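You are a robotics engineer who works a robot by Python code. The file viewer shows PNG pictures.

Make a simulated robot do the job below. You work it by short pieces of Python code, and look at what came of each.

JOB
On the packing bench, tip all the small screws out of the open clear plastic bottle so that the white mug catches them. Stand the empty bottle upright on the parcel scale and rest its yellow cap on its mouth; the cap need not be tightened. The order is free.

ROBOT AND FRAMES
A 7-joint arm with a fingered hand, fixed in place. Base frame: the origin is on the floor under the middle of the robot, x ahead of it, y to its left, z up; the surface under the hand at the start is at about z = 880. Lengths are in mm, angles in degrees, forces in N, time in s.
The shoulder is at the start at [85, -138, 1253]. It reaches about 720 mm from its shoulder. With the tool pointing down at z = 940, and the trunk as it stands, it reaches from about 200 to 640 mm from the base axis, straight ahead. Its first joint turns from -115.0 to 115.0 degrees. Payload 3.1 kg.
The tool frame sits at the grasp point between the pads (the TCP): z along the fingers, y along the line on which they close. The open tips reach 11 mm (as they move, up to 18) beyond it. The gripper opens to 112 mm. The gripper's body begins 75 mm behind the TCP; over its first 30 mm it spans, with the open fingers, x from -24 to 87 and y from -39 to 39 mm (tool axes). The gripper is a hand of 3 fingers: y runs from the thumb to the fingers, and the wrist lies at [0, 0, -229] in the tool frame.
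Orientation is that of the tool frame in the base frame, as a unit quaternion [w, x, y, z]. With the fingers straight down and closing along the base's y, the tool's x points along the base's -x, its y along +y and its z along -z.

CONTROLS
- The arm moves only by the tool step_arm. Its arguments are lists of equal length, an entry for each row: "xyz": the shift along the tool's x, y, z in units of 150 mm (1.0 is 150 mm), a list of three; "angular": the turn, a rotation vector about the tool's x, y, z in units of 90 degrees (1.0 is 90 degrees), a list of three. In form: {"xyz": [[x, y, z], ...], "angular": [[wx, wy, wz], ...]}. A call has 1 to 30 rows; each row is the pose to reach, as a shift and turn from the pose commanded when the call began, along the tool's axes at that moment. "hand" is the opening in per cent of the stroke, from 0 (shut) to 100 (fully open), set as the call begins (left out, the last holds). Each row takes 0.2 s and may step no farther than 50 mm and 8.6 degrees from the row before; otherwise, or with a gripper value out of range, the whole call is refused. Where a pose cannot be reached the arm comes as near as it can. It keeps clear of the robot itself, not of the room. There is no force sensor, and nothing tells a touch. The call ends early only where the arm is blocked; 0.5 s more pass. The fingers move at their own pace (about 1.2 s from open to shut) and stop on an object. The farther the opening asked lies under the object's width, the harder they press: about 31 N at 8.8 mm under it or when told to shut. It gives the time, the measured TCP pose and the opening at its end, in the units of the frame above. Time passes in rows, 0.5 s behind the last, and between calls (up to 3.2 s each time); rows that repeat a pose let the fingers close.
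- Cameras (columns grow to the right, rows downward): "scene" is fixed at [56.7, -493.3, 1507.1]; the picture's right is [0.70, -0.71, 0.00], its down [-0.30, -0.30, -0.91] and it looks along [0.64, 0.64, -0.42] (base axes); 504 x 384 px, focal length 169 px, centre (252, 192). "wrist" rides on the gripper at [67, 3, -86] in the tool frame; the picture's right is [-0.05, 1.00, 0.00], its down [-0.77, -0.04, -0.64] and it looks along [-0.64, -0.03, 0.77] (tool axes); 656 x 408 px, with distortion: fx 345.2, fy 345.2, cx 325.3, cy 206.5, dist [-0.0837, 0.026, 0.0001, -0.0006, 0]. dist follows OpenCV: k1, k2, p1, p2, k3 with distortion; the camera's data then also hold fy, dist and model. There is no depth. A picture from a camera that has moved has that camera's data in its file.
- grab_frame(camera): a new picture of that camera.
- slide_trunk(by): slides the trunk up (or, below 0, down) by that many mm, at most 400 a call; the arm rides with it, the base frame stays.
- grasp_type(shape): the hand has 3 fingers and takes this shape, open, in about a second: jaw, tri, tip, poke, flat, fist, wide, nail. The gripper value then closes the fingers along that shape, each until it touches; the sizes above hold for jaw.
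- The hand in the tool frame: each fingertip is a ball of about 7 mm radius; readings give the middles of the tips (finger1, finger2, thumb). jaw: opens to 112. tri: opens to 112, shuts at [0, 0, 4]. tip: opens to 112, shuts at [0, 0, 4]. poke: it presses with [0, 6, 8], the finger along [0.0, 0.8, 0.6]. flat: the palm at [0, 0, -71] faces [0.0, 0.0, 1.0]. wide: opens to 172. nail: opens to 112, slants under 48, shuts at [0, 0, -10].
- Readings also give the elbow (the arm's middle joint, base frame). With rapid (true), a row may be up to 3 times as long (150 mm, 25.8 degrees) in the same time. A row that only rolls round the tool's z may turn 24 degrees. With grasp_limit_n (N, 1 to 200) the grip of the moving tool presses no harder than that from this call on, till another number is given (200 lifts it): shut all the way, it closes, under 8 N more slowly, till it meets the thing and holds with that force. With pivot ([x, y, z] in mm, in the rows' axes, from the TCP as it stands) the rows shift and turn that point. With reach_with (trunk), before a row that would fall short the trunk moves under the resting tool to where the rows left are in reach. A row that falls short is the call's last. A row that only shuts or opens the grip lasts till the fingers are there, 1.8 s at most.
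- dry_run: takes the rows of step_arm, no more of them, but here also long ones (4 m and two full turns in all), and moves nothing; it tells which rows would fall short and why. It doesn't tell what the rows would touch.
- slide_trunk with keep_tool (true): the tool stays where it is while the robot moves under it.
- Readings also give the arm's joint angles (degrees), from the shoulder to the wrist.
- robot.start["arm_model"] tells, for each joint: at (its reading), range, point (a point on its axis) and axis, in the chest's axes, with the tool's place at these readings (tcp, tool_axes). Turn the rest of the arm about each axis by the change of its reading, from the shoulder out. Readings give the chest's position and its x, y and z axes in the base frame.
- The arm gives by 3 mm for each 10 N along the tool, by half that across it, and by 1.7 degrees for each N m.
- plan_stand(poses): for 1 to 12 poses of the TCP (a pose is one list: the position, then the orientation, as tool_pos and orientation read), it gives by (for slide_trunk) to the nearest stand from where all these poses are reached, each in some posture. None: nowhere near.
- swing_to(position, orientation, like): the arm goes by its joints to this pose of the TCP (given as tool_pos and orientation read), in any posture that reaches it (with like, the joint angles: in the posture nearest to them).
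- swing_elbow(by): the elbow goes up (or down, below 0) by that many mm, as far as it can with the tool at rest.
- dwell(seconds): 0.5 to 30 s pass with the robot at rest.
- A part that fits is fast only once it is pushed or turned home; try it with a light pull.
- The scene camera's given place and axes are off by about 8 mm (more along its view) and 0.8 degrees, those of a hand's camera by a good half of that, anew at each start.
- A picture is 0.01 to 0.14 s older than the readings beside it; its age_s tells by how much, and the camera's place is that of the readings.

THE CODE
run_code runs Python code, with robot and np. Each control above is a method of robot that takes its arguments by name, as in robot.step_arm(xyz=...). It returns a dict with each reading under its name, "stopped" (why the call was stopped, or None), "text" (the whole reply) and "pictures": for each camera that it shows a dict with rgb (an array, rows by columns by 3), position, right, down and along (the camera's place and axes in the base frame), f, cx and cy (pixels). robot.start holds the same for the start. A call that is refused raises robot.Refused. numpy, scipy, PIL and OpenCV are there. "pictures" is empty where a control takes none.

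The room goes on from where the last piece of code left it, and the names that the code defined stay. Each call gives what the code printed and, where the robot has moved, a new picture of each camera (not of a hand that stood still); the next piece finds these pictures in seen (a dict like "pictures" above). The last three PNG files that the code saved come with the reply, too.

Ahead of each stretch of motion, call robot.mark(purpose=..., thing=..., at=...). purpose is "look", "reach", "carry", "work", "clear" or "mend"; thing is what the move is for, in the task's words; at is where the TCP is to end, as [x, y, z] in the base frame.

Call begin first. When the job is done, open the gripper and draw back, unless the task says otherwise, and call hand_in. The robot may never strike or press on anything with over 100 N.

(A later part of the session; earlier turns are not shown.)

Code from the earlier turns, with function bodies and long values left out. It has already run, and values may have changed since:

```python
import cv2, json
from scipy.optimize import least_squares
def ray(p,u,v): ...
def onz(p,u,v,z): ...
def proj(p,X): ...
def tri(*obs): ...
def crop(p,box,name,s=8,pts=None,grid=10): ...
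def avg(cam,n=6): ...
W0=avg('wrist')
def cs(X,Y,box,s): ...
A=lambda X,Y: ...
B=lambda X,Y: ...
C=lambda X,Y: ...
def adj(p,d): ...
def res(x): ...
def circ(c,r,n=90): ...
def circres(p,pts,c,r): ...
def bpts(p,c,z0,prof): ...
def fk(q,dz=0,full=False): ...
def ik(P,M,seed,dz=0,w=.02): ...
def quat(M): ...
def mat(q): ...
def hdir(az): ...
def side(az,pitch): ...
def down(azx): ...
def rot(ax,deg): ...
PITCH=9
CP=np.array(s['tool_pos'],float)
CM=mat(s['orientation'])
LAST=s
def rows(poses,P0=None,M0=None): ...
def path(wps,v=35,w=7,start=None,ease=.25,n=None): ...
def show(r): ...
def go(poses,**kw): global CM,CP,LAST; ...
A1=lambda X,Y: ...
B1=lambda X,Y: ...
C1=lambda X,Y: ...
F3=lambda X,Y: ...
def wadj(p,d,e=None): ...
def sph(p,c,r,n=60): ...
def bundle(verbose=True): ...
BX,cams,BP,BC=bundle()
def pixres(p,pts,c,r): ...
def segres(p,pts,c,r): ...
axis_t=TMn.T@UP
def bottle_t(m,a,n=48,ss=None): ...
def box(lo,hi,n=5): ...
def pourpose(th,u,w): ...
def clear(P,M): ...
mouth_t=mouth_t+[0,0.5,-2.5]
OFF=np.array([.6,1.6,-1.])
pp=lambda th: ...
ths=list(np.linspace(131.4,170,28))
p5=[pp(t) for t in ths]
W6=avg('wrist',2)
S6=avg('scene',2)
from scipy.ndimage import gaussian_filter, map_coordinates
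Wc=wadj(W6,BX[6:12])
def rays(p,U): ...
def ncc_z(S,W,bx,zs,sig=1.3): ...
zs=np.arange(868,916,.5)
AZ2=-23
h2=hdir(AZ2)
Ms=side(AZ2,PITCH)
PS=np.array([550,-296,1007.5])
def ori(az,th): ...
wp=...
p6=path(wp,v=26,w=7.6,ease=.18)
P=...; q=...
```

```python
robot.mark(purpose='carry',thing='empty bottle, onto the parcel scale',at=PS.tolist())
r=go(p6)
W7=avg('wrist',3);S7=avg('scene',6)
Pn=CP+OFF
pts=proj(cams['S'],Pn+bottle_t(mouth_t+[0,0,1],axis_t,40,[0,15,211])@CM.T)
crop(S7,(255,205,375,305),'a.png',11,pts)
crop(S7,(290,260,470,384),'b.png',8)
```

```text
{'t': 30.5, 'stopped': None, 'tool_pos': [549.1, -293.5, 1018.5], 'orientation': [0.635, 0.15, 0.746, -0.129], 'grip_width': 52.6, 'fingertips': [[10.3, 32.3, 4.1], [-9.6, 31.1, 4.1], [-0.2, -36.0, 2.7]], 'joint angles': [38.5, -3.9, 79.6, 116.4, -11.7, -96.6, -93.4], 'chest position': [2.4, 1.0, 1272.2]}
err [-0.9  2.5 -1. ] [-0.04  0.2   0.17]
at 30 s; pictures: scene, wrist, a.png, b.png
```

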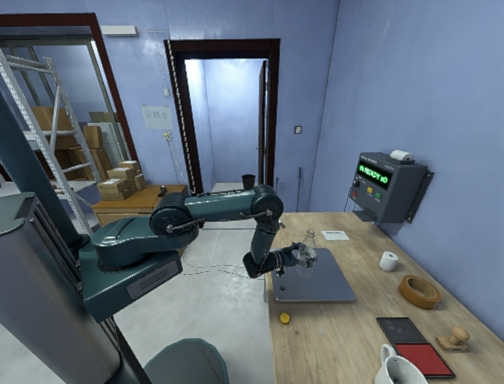

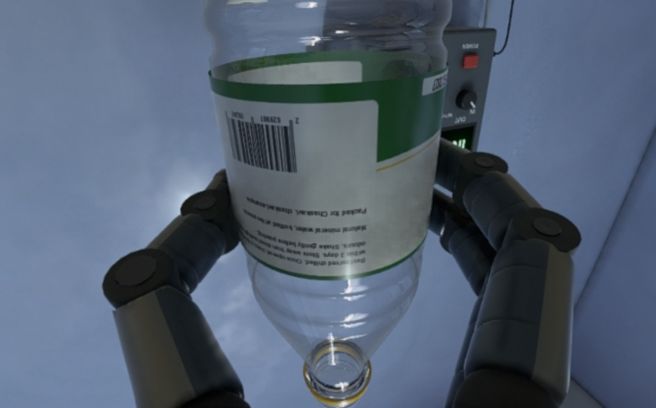

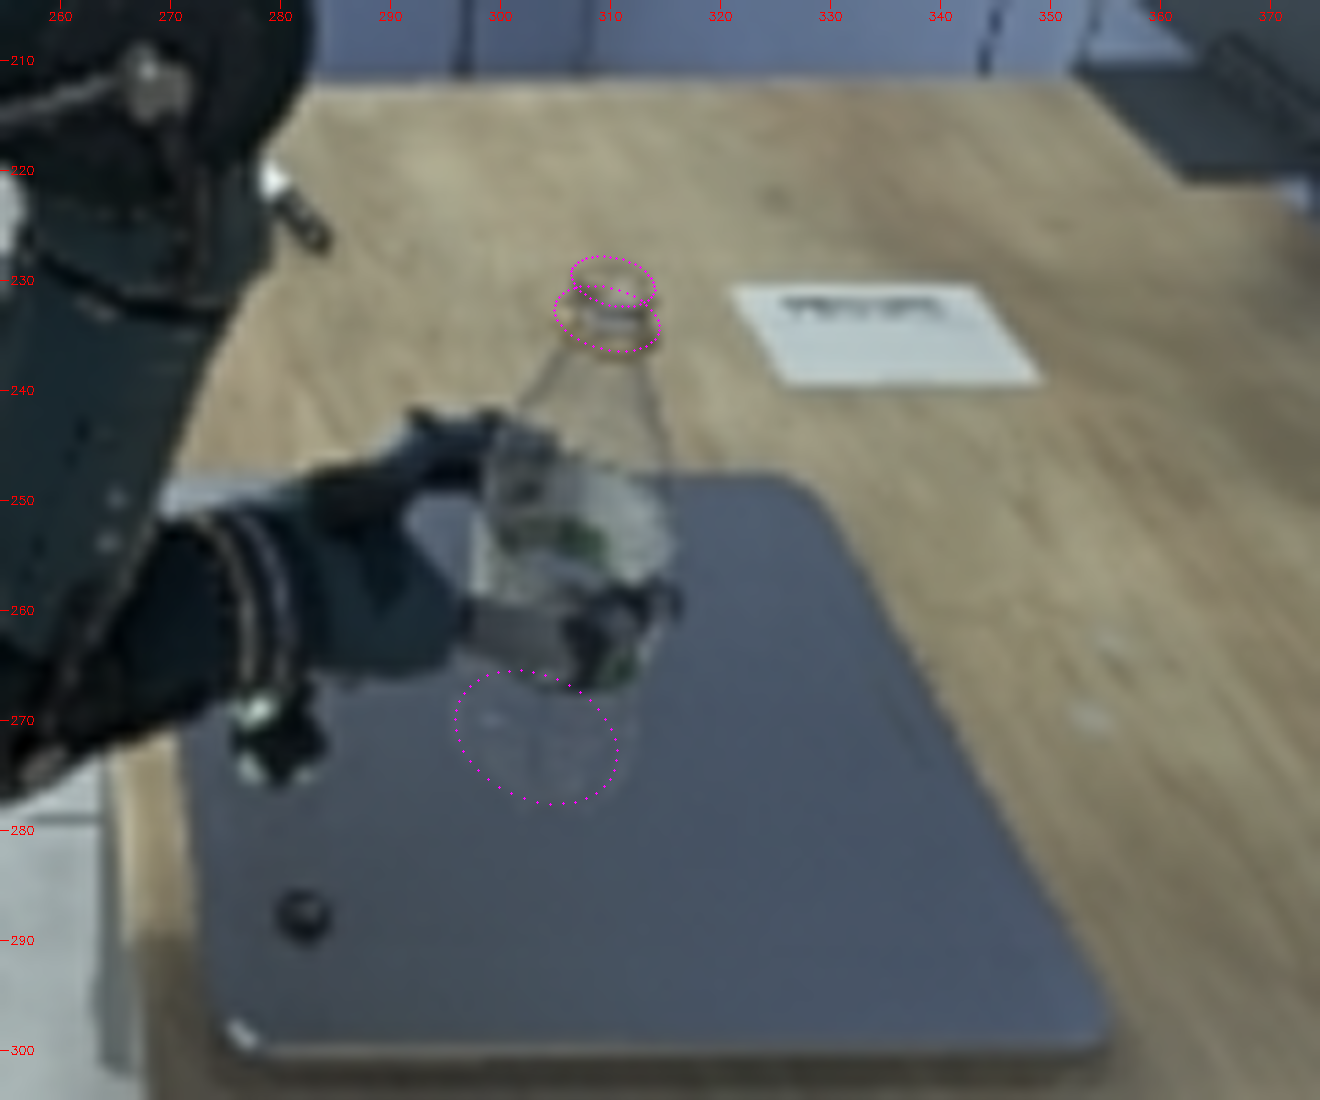

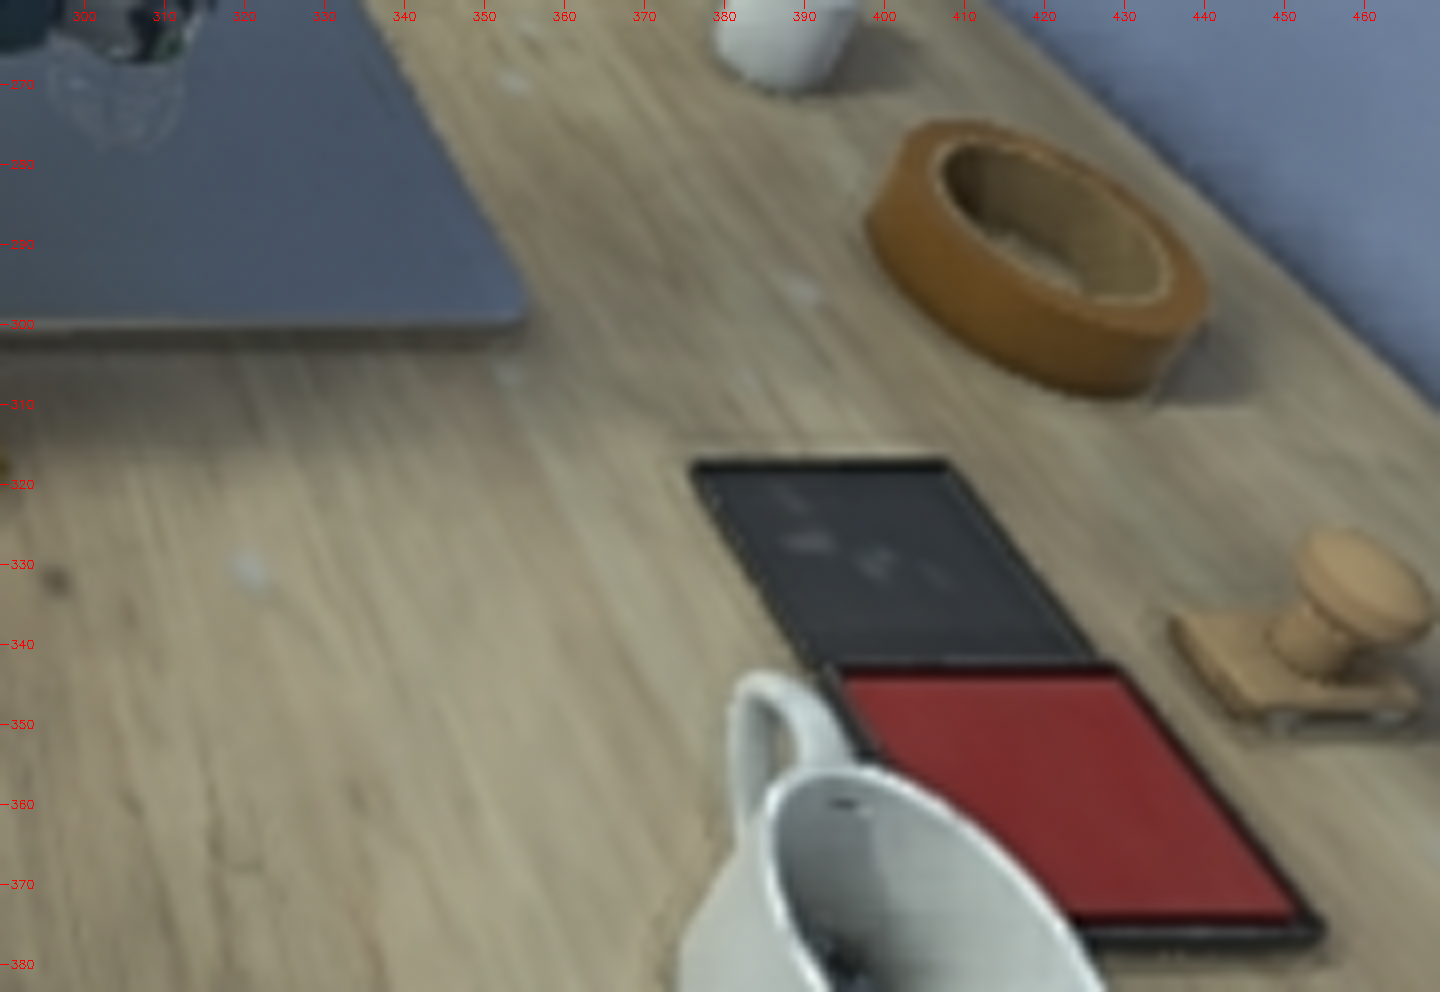

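```python
robot.mark(purpose='carry',thing='empty bottle, onto the parcel scale',at=PS.tolist())
r=go([(PS+[0,0,d],Ms) for d in(10,7,4,2,.7,0)])
W8=avg('wrist',4);S8=avg('scene',6)
def shift(a,b,bx):
    x0,y0,x1,y1=bx;g=lambda p:cv2.cvtColor(np.ascontiguousarray(p['rgb']),cv2.COLOR_RGB2GRAY).astype(np.float32)
    w=np.array([[1,0,x0],[0,1,y0]],np.float32)
    c,w=cv2.findTransformECC(g(a)[y0:y1,x0:x1].copy(),g(b),w,cv2.MOTION_TRANSLATION,(3,100,1e-6),None,3);return np.round([w[0,2]-x0,w[1,2]-y0,c],2)
print('barcode',shift(W7,W8,(228,108,305,178)),'text',shift(W7,W8,(270,200,372,268)),'ring',shift(W7,W8,(305,340,372,402)))
print('panel',shift(W7,W8,(456,45,486,115)))
print('scene mouth',shift(S7,S8,(303,226,318,246)))
crop(S8,(255,205,375,305),'a.png',11)
```

```text
{'t': 32.0, 'stopped': None, 'tool_pos': [551.3, -293.8, 1008.2], 'orientation': [0.637, 0.15, 0.745, -0.13], 'grip_width': 52.7, 'fingertips': [[10.3, 32.3, 4.1], [-9.6, 31.1, 4.1], [-0.2, -36.0, 2.7]], 'joint angles': [38.5, -3.8, 82.1, 113.6, -11.8, -96.6, -93.4], 'chest position': [2.0, 1.2, 1272.3]}
err [1.3 2.2 0.7] [-0.17 -0.03  0.1 ]
barcode [-0.11  2.19  1.  ] text [-0.01  1.42  0.99] ring [ 0.42 -0.37  0.98]
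panel [-0.35  4.59  0.99]
scene mouth [-0.06  1.74  0.94]
at 32 s; pictures: scene, wrist, a.png
```

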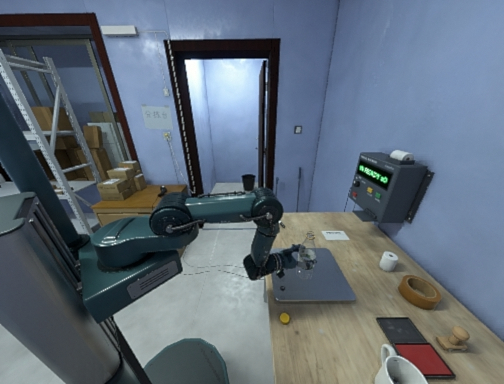

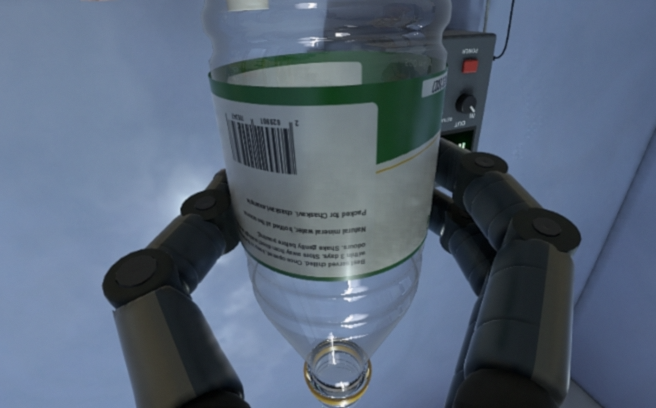

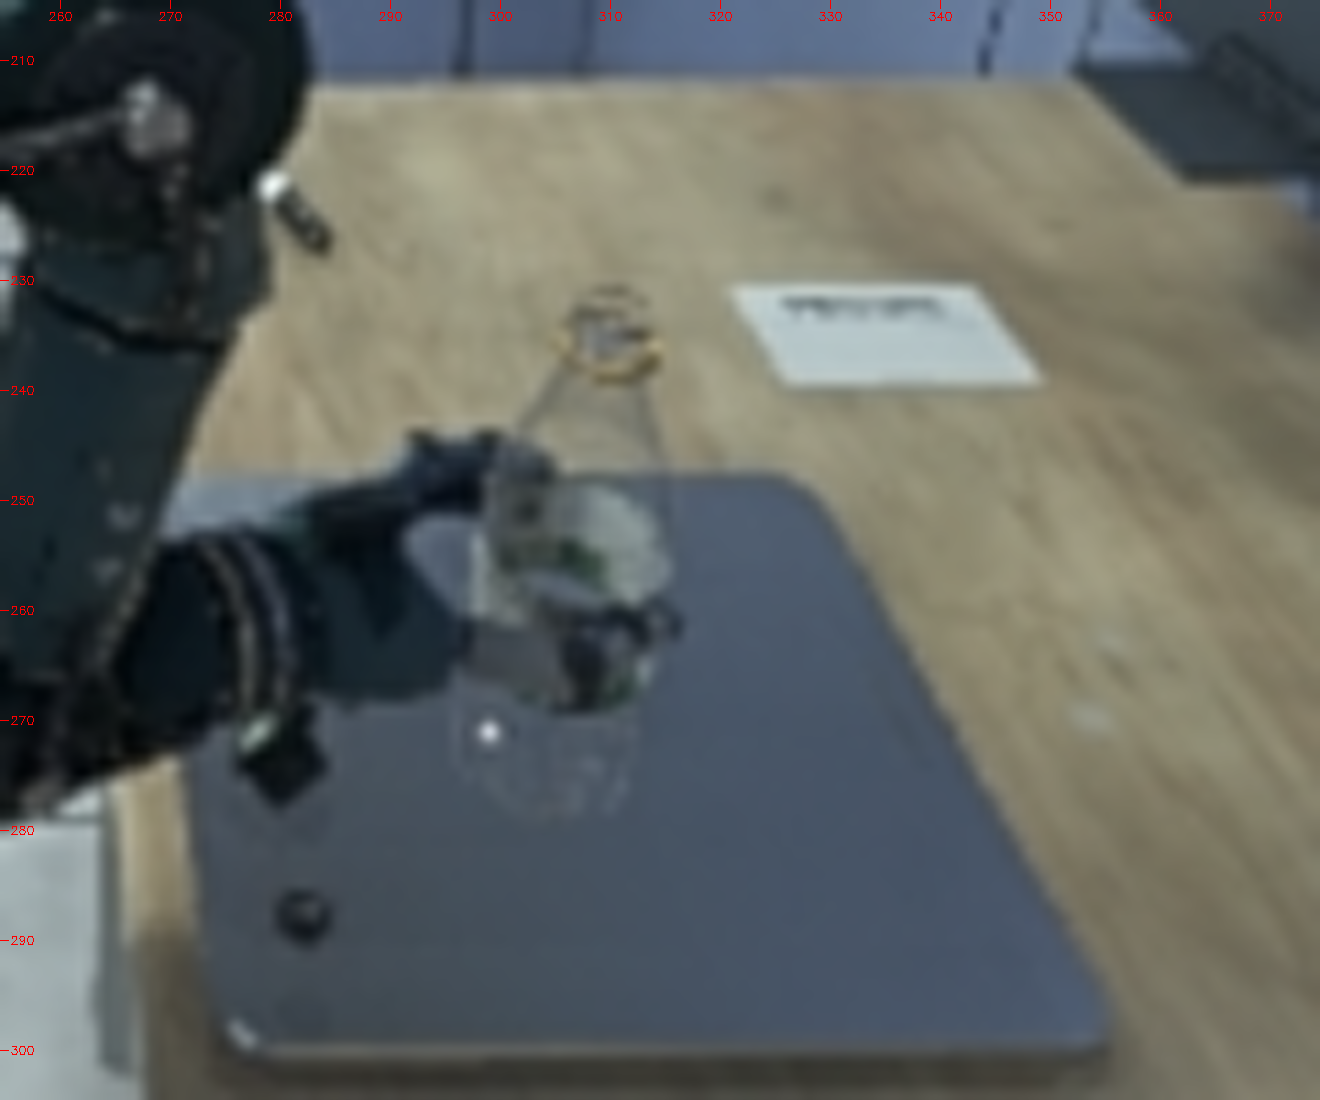

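```python
robot.mark(purpose='clear',thing='empty bottle',at=PS.tolist())
r=go([(PS,Ms)],hand=88)
W9=avg('wrist',4);S9=avg('scene',6)
crop(S9,(255,205,375,305),'a.png',11)
crop(W9,(100,0,600,408),'b.png',3,grid=50)
```

```text
{'t': 33.5, 'stopped': None, 'tool_pos': [549.9, -294.0, 1007.2], 'orientation': [0.635, 0.15, 0.746, -0.129], 'grip_width': 98.5, 'fingertips': [[10.6, 56.3, 4.6], [-11.0, 55.8, 3.3], [-0.6, -56.4, 4.4]], 'joint angles': [38.5, -3.8, 82.2, 113.7, -11.8, -96.6, -93.3], 'chest position': [2.3, 1.0, 1272.2]}
err [-0.1  2.  -0.3] [-0.04  0.2   0.17]
at 34 s; pictures: scene, wrist, a.png, b.png
```

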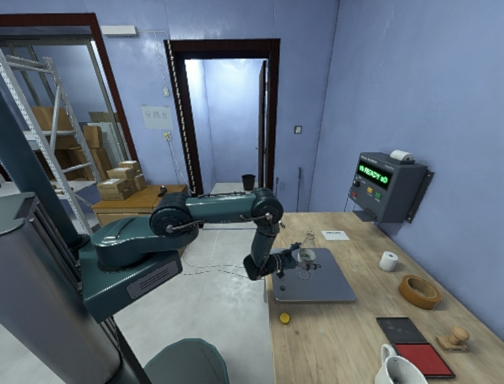

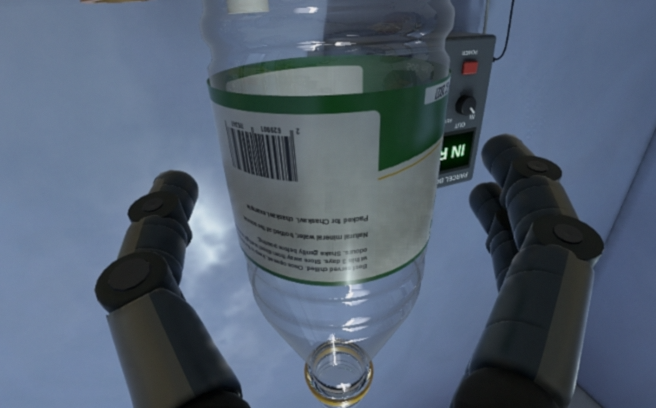

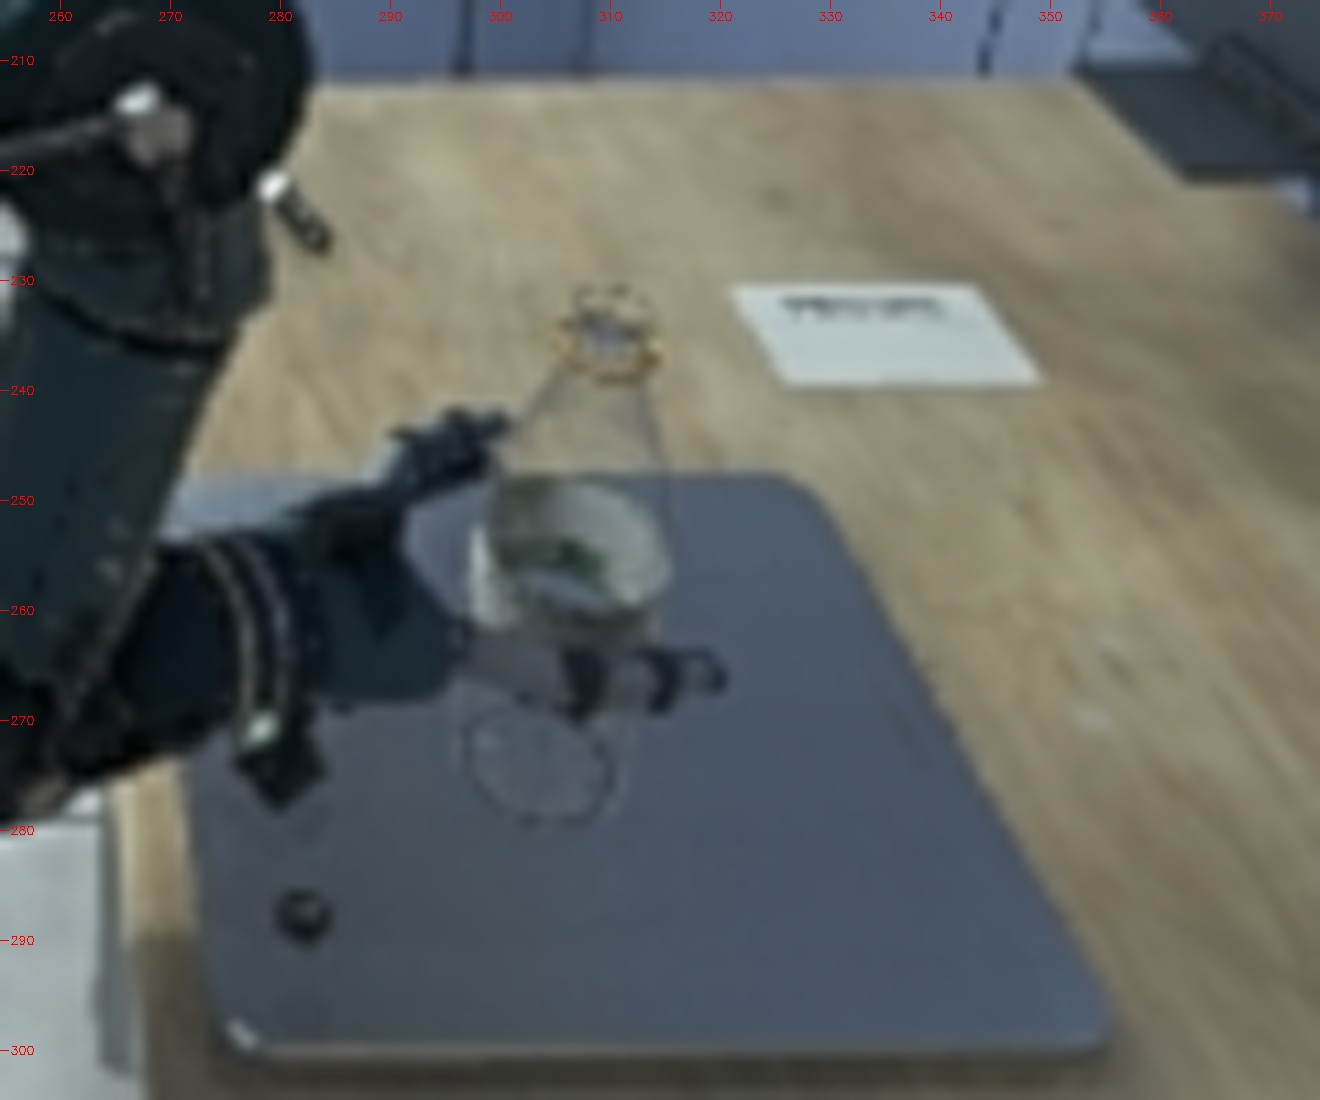

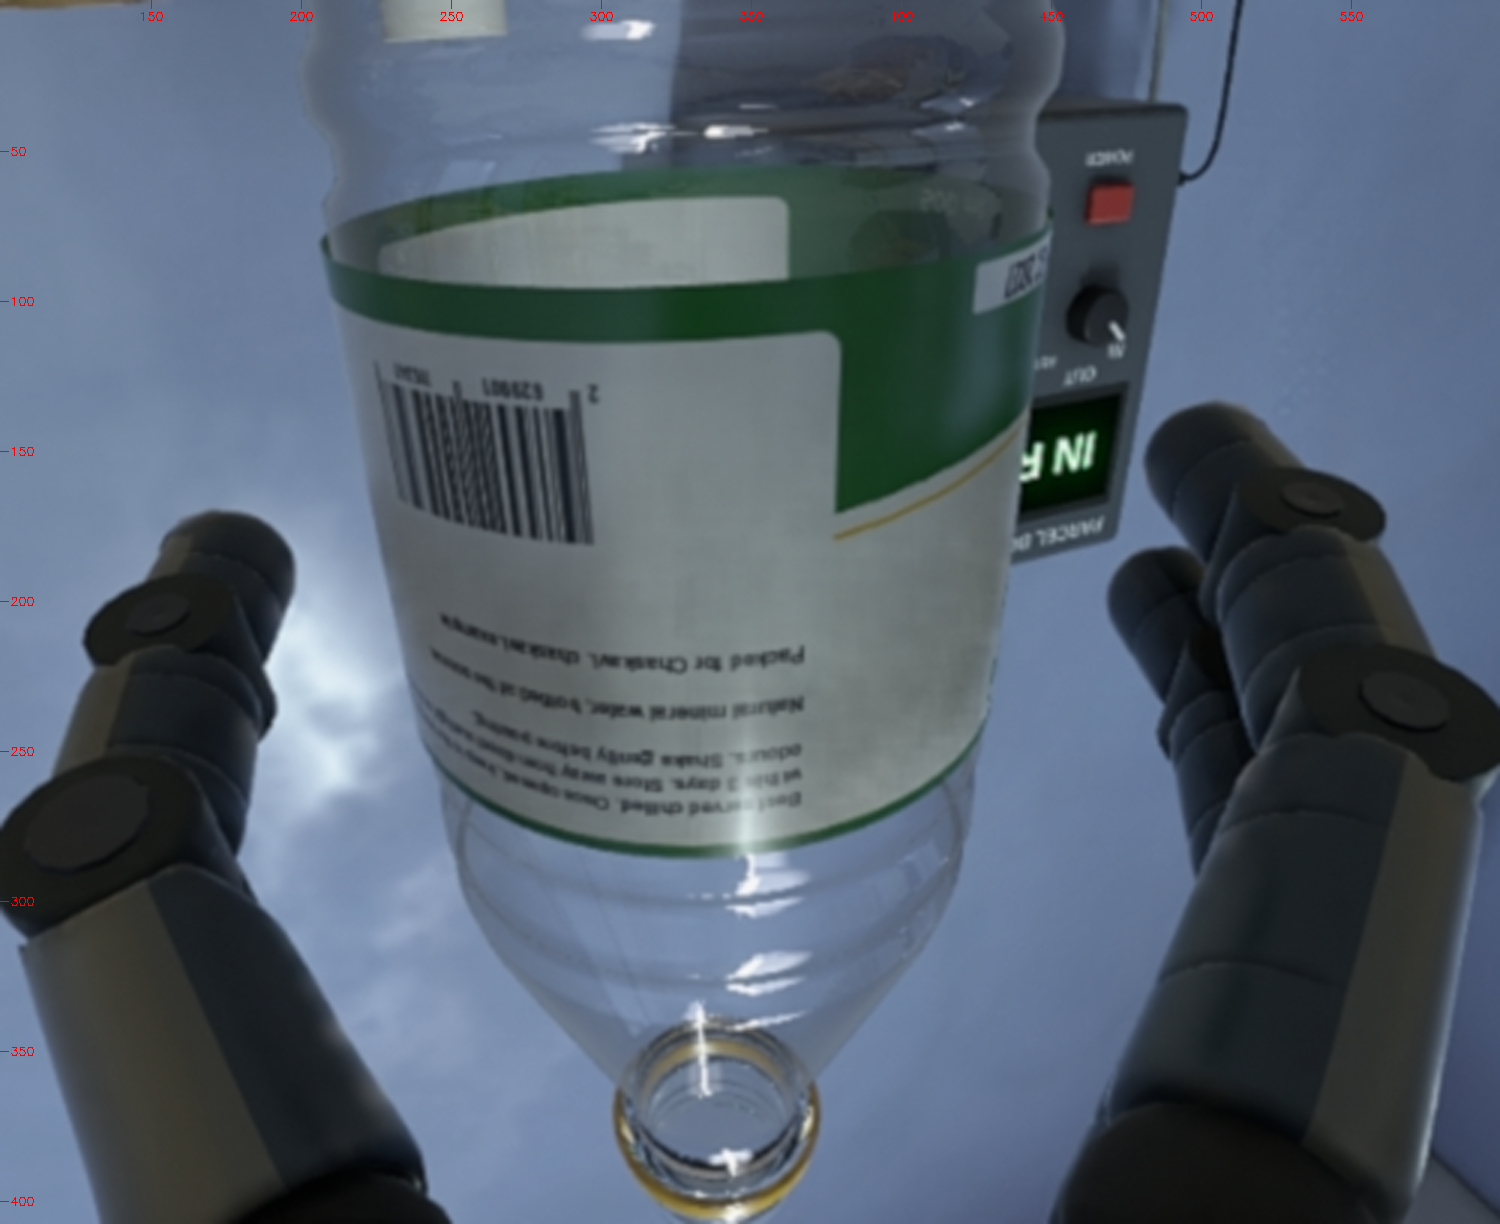

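```python
F9=lambda X,Y:cs(X,Y,(100,0),3)
Wc=wadj(W9,BX[6:12])
lt9=[F9(*q) for q in[(440,770),(500,815),(600,848),(700,857),(800,846),(900,808),(970,750)]]
lb9=[F9(*q) for q in[(323,243),(400,277),(600,288),(800,278),(950,255),(1052,218),(950,181),(800,167),(600,176),(420,204)]]
o=least_squares(lambda x:np.r_[segres(Wc,lt9,[x[0],x[1],x[2]],31.9),segres(Wc,lb9,[x[0],x[1],x[3]],31.9)],[548,-295,1015,967],diff_step=1e-4);print(o.x,o.fun)
bs=o.x[:2].copy();print('rise',o.x[2]-991.21,o.x[3]-942.43)
capxy=BP['cap'][:2].copy()
Rz=lambda d:rot([0,0,1],d)
Mc=down(65)
HOV=np.r_[capxy,955.]-OFF
wp=[(PS-45*h2+[0,0,5],Ms),(PS-82*h2+[0,0,12],side(-24,16)@Rz(4)),(np.array([410,-292,1005.]),side(-32,55)@Rz(40)),(HOV,Mc)]
p7=path(wp,v=22,w=7.6,ease=.18);print(len(p7))
open_t=np.vstack([box([-10,-68,-75],[10,-47,12]),box([-20,47,-75],[20,68,12]),box([45,-22,-115],[92,28,-62]),box([-40,-45,-280],[45,45,-75])])
q=np.array(LAST['joint angles'])
for P,M in p7:
    q,e=ik(P,M,q,0,.05);hh=P+OFF+open_t@M.T;print(P,q,round(e,1),'bottle gap',round(np.linalg.norm(hh[:,:2]-bs,axis=1).min()-32),'low',round(hh[:,2].min()))
print(robot.dry_run(**rows(p7))['text'])
```

```text
[ 549.39 -295.6  1015.88  967.17] [-0.93 -0.13  0.3   0.11 -0.15  0.27  0.05 -0.17  0.92  0.6   0.47  1.09 -1.01  1.78  0.6   1.03  1.17]
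rise 24.67431025774499 24.736048768934552
23
[ 547.61 -294.98 1007.69] [ 38.49  -3.75  82.36 113.7  -11.69 -96.72 -93.2 ] 0.0 bottle gap 14 low 926
[ 540.43 -291.94 1008.34] [ 38.79  -3.79  82.48 115.5  -11.99 -98.58 -93.67] 0.0 bottle gap 13 low 926
[ 528.5  -286.87 1009.69] [  39.31   -3.89   82.76  118.42  -12.54 -101.67  -94.5 ] 0.0 bottle gap 14 low 928
[ 511.84 -279.8  1012.  ] [  40.15   -4.09   83.33  122.36  -13.43 -106.01  -95.8 ] 0.0 bottle gap 21 low 930
[ 492.75 -270.69 1015.99] [  40.63   -4.08   82.22  128.7   -13.81 -109.11  -96.08] 0.0 bottle gap 34 low 936
[ 473.47 -263.97 1019.5 ] [  40.67   -3.27   77.96  136.97  -13.44 -107.67  -93.68] 0.0 bottle gap 46 low 946
[ 459.19 -265.35 1018.91] [  40.79   -1.94   73.17  142.32  -12.88 -102.59  -89.44] 0.0 bottle gap 49 low 954
[ 448.95 -268.14 1017.67] [ 40.5   -0.55  68.07 145.9  -11.88 -95.86 -84.33] 0.0 bottle gap 49 low 961
[ 440.75 -271.69 1016.04] [ 29.07  22.71  62.12 147.   -20.05 -84.62 -83.67] 0.3 bottle gap 48 low 969
[ 433.67 -275.72 1014.1 ] [ 24.72  30.62  56.44 147.   -21.41 -73.95 -78.09] 0.1 bottle gap 45 low 977
[ 427.16 -280.07 1011.9 ] [ 25.21  29.6   51.72 146.95 -19.93 -64.74 -71.22] 0.0 bottle gap 40 low 973
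[ 420.77 -284.67 1009.43] [ 25.91  28.41  47.67 145.96 -19.1  -55.21 -64.29] 0.0 bottle gap 37 low 969
[ 414.02 -289.41 1006.65] [ 26.85  27.09  44.47 144.23 -18.92 -45.74 -57.27] 0.0 bottle gap 38 low 966
[ 406.4  -294.27 1003.37] [ 28.    25.65  42.24 141.97 -19.24 -36.69 -50.17] 0.0 bottle gap 42 low 964
[ 398.95 -299.38  998.89] [ 29.31  23.9   41.13 139.02 -19.82 -28.06 -42.91] 0.0 bottle gap 50 low 961
[ 391.91 -304.74  993.33] [ 31.04  21.48  41.08 135.47 -20.94 -19.85 -35.06] 0.0 bottle gap 57 low 958
[ 385.25 -310.33  986.88] [ 34.05  17.17  41.9  131.53 -23.31 -12.12 -25.55] 0.1 bottle gap 62 low 955
[ 378.96 -316.12  979.72] [ 41.97   5.52  43.41 127.47 -28.37  -4.88 -11.05] 0.2 bottle gap 67 low 952
[ 373.03 -322.09  972.03] [ 58.11 -17.95  46.26 120.57   0.83   4.29 -27.3 ] 0.4 bottle gap 74 low 949
[ 368.26 -327.28  965.17] [ 57.33 -15.49  48.79 115.63   0.67  10.62 -23.89] 0.0 bottle gap 82 low 946
[ 364.99 -331.06  960.11] [ 56.81 -13.86  50.87 111.82   0.29  15.14 -21.07] 0.0 bottle gap 88 low 945
[ 363.08 -333.36  957.03] [ 56.54 -12.95  52.21 109.41   0.16  17.86 -19.46] 0.0 bottle gap 92 low 943
[ 362.45 -334.13  956.  ] [ 56.46 -12.66  52.67 108.59   0.13  18.77 -18.93] 0.0 bottle gap 94 low 943
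every row is in reach
fingertips at the last pose, as now bent (base frame): [[417.0, -347.0, 951.0], [409.0, -366.0, 952.0], [310.0, -309.0, 952.0]]
at 34 s; pictures: scene, wrist
```

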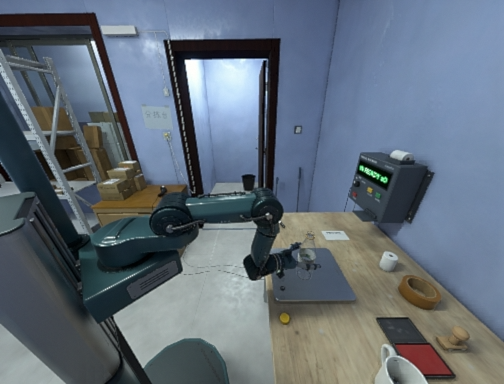

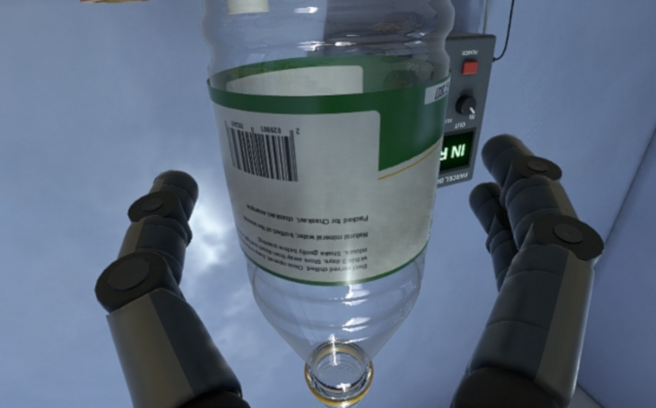

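```python
wp=[(PS-38*h2+[0,0,2],Ms),(PS-70*h2+[-2,-6,0],side(-26,14)@Rz(2)),(np.array([450,-303,998.]),side(-38,36)@Rz(20)),(np.array([400,-326,980.]),side(-44,66)@Rz(47)),(HOV,Mc)]
p7=path(wp,v=20,w=7.4,ease=.18);print(len(p7))
q=np.array(LAST['joint angles'])
for P,M in p7:
    q,e=ik(P,M,q,0,.05);hh=P+OFF+open_t@M.T;print(P,q,round(e,1),'bottle gap',round(np.linalg.norm(hh[:,:2]-bs,axis=1).min()-32),'low',round(hh[:,2].min()))
print(robot.dry_run(**rows(p7))['text'])
```

```text
23
[ 547.93 -294.87 1007.76] [ 38.45  -3.75  82.34 113.68 -11.64 -96.68 -93.18] 0.0 bottle gap 14 low 926
[ 541.63 -291.59 1008.41] [ 38.63  -3.8   82.43 115.35 -11.82 -98.4  -93.58] 0.0 bottle gap 13 low 926
[ 530.85 -286.67 1009.14] [  39.05   -3.89   82.79  117.93  -12.25 -101.25  -94.31] 0.0 bottle gap 13 low 927
[ 515.16 -281.19 1009.5 ] [  39.97   -4.05   83.68  121.1   -13.23 -105.13  -95.52] 0.0 bottle gap 19 low 927
[ 496.14 -276.48 1008.68] [  40.22   -3.66   83.35  126.1   -12.72 -107.69  -95.5 ] 0.0 bottle gap 28 low 929
[ 478.43 -275.32 1006.74] [  38.92   -2.05   80.7   132.26   -9.77 -106.67  -92.4 ] 0.0 bottle gap 32 low 933
[ 469.33 -280.76 1004.74] [  37.48   -0.13   76.67  135.97   -6.87 -101.79  -87.13] 0.0 bottle gap 28 low 938
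[ 463.33 -287.9  1002.82] [ 36.44   1.46  72.17 138.26  -4.62 -95.08 -81.72] 0.0 bottle gap 22 low 943
[ 458.05 -295.17 1000.83] [ 35.78   2.71  67.47 139.65  -2.86 -87.2  -76.55] 0.0 bottle gap 15 low 949
[ 452.05 -301.55  998.66] [ 35.43   3.68  62.85 140.43  -1.46 -78.61 -71.73] 0.0 bottle gap 9 low 955
[ 444.32 -306.39  996.23] [ 35.4    4.46  58.51 140.83  -0.42 -69.76 -67.28] 0.0 bottle gap 9 low 960
[ 436.2  -310.89  993.66] [ 35.81   5.07  54.58 140.49  -0.02 -60.54 -62.9 ] 0.0 bottle gap 15 low 956
[ 427.87 -315.11  990.92] [ 36.54   5.53  51.23 139.43  -0.11 -51.15 -58.45] 0.0 bottle gap 23 low 952
[ 419.4  -318.96  987.96] [ 37.47   5.83  48.58 137.66  -0.54 -41.74 -53.83] 0.0 bottle gap 32 low 949
[ 410.86 -322.39  984.7 ] [ 38.54   5.93  46.72 135.24  -1.18 -32.43 -49.  ] 0.0 bottle gap 39 low 947
[ 402.34 -325.3   981.08] [ 39.69   5.76  45.69 132.2   -1.86 -23.28 -44.01] 0.0 bottle gap 46 low 945
[ 393.97 -327.7   976.98] [ 40.95   5.18  45.51 128.58  -2.29 -14.35 -39.04] 0.0 bottle gap 54 low 944
[ 385.77 -329.85  972.27] [ 42.9    3.45  46.2  124.41  -2.21  -5.73 -34.17] 0.0 bottle gap 63 low 944
[ 377.73 -331.68  967.09] [ 44.25   2.65  47.67 119.72   0.86   2.64 -32.66] 0.0 bottle gap 73 low 943
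[ 371.01 -332.95  962.38] [ 43.97   4.11  49.48 115.33   0.27   9.59 -28.91] 0.0 bottle gap 82 low 943
[ 366.25 -333.68  958.88] [ 44.02   4.77  51.05 112.     0.13  14.48 -26.38] 0.0 bottle gap 88 low 943
[ 363.4  -334.03  956.72] [ 44.11   5.09  52.09 109.93   0.12  17.38 -24.92] 0.0 bottle gap 92 low 943
[ 362.45 -334.13  956.  ] [ 44.14   5.19  52.46 109.23   0.12  18.34 -24.44] 0.0 bottle gap 94 low 943
every row is in reach
fingertips at the last pose, as now bent (base frame): [[417.0, -347.0, 951.0], [409.0, -366.0, 952.0], [310.0, -309.0, 952.0]]
at 34 s; pictures: scene, wrist
```

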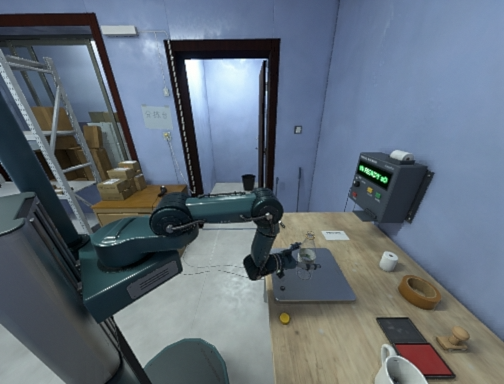

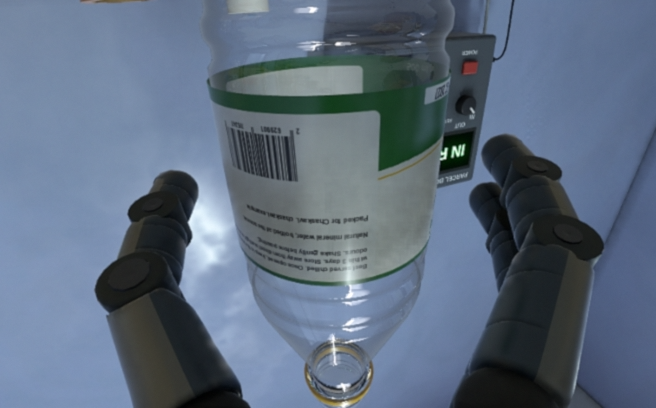

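```python
wp=[(PS-38*h2+[0,0,2],Ms),(PS-72*h2+[-2,-4,-1],side(-25,13)@Rz(2)),(np.array([436,-300,992.]),side(-38,36)@Rz(20)),(np.array([394,-325,977.]),side(-44,66)@Rz(47)),(HOV,Mc)]
p7=path(wp,v=20,w=7.4,ease=.18)
q=np.array(LAST['joint angles']);gaps=[];j4=[];low=[]
for P,M in p7:
    q,e=ik(P,M,q,0,.05);hh=P+OFF+open_t@M.T;gaps.append(round(np.linalg.norm(hh[:,:2]-bs,axis=1).min()-32));j4.append(round(q[3]));low.append(round(hh[:,2].min()))
print(gaps,j4,low);t=robot.dry_run(**rows(p7))['text'];print(t)
if min(gaps[4:])>=18 and max(j4)<=145 and t.startswith('every'):
    robot.mark(purpose='reach',thing='yellow cap',at=[float(capxy[0]),float(capxy[1]),892.])
    r=go(p7)
    W10=avg('wrist',4);S10=avg('scene',6)
    crop(W10,(0,0,656,408),'a.png',3,grid=50)
```

```text
[14, 13, 13, 20, 30, 38, 36, 33, 28, 23, 23, 27, 34, 41, 46, 52, 58, 66, 75, 83, 89, 92, 94] [114, 115, 118, 121, 126, 131, 136, 138, 140, 142, 142, 142, 141, 139, 137, 134, 130, 125, 120, 116, 112, 110, 109] [926, 926, 927, 927, 928, 930, 933, 937, 942, 948, 955, 951, 947, 945, 943, 942, 942, 942, 942, 942, 943, 943, 943]
every row is in reach
fingertips at the last pose, as now bent (base frame): [[417.0, -347.0, 951.0], [409.0, -366.0, 952.0], [310.0, -309.0, 952.0]]
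{'t': 38.5, 'stopped': None, 'tool_pos': [361.9, -333.5, 955.9], 'orientation': [-0.003, 0.842, 0.54, -0.002], 'grip_width': 98.7, 'fingertips': [[10.6, 56.3, 4.6], [-11.0, 55.8, 3.3], [-0.6, -56.4, 4.4]], 'joint angles': [45.2, 3.7, 52.4, 109.3, -0.5, 18.6, -23.7], 'chest position': [2.0, 0.5, 1272.2]}
err [-0.55  0.63 -0.1 ] [0.17 0.38 0.35]
at 38 s; pictures: scene, wrist, a.png
```

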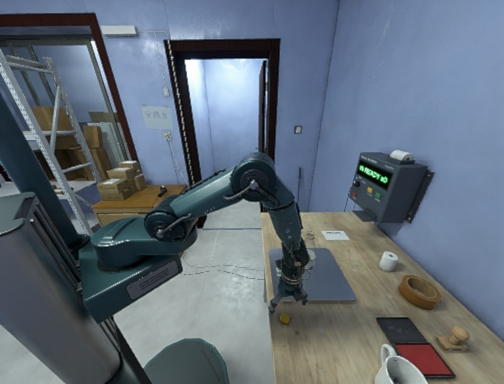

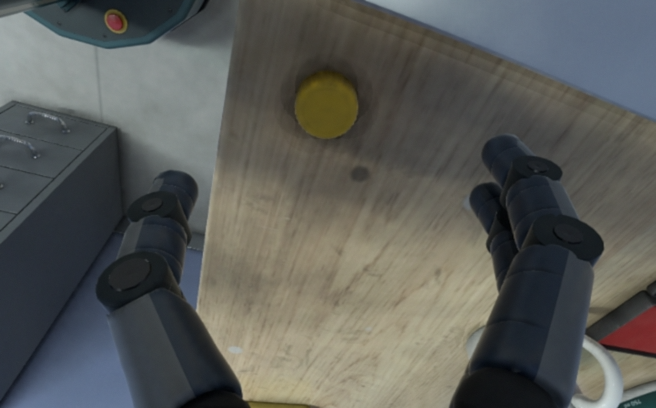

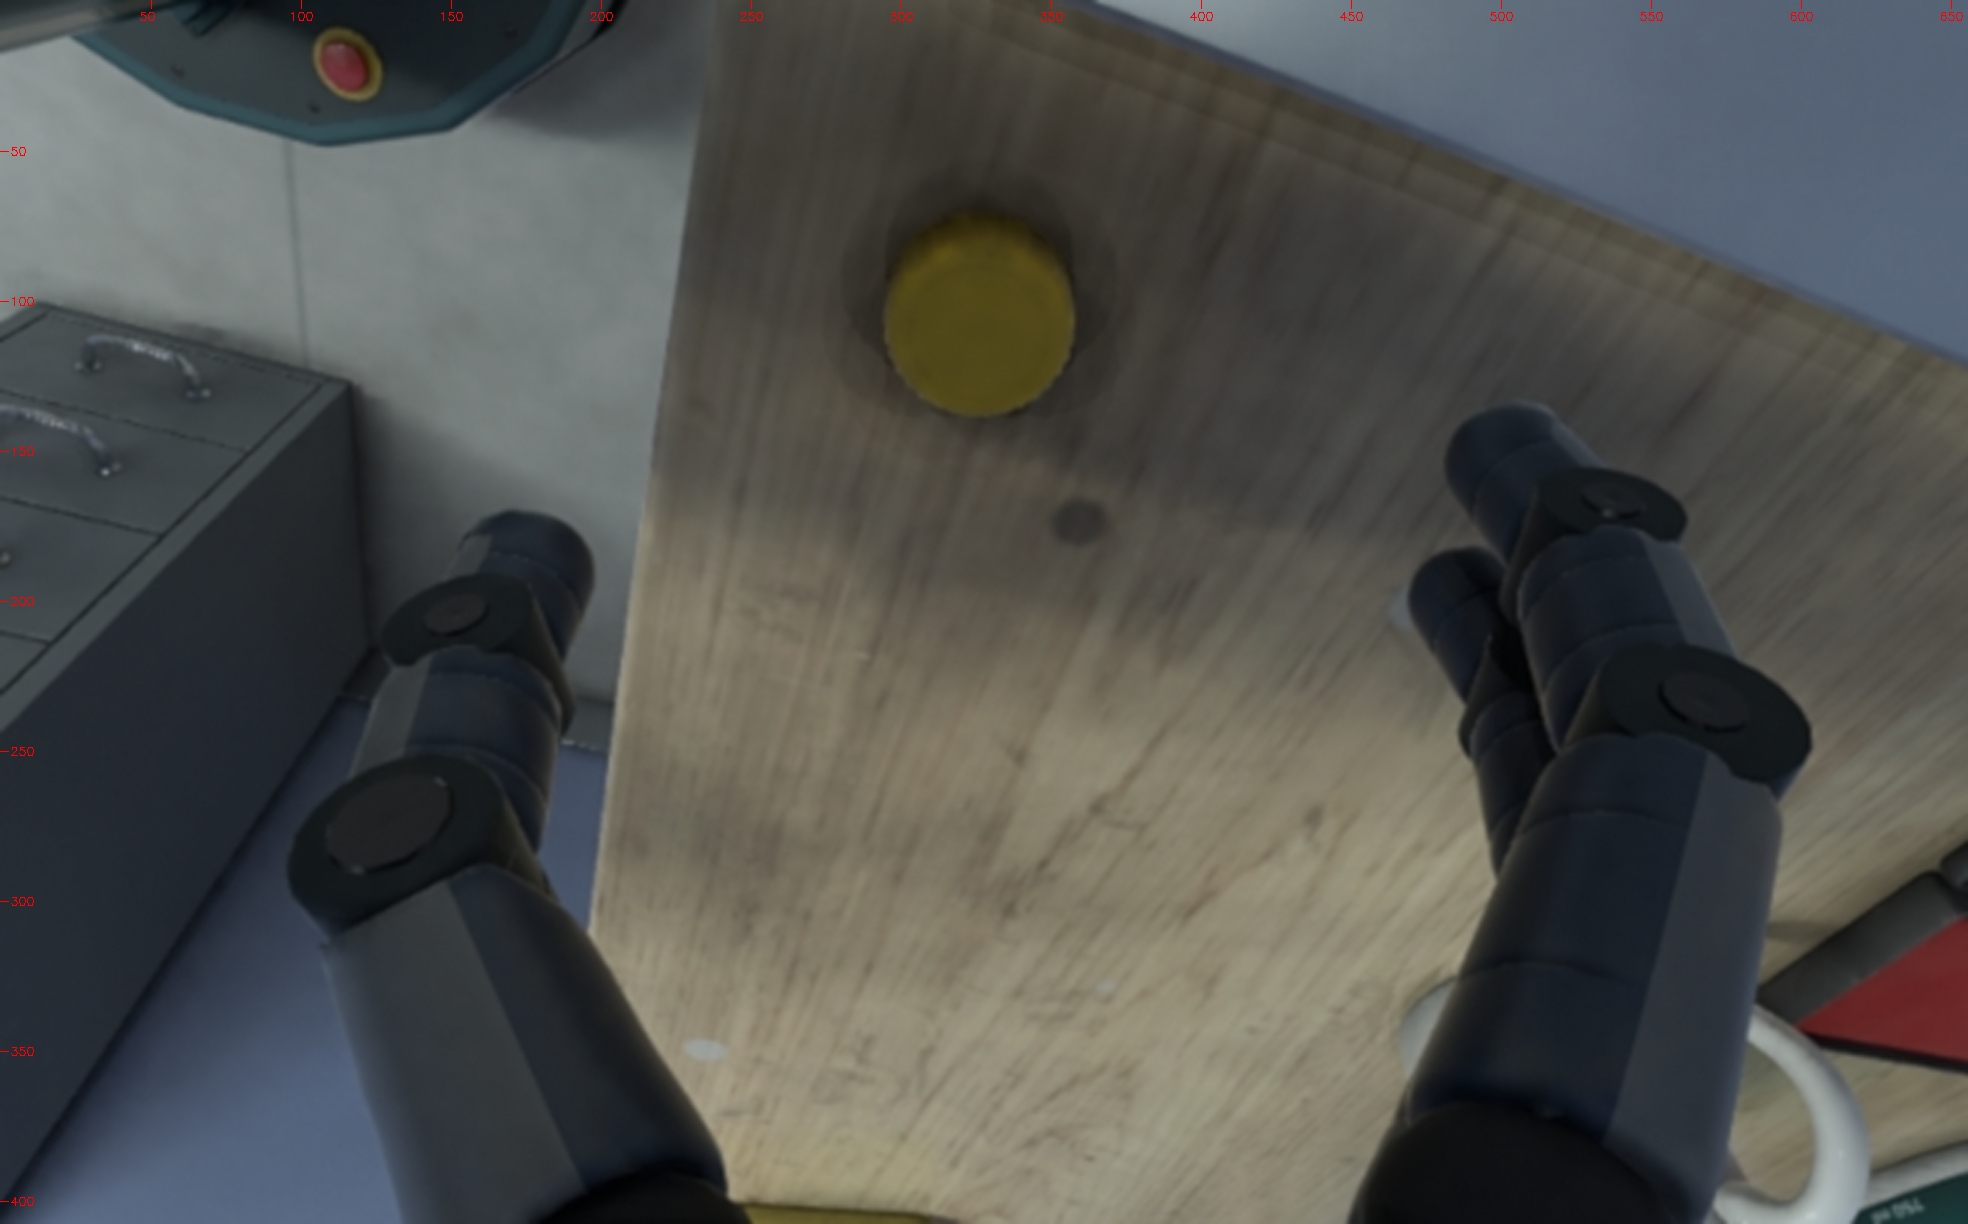

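```python
Wb=dict(W10);Wb['rgb']=np.clip(W10['rgb'].astype(float)*1.9,0,255).astype(np.uint8)
crop(Wb,(280,55,385,195),'a.png',9)
crop(W0,(280,38,340,76),'b.png',18)
crop(S10,(255,205,375,345),'c.png',8)
```

```text
at 38 s; pictures: a.png, b.png, c.png
```

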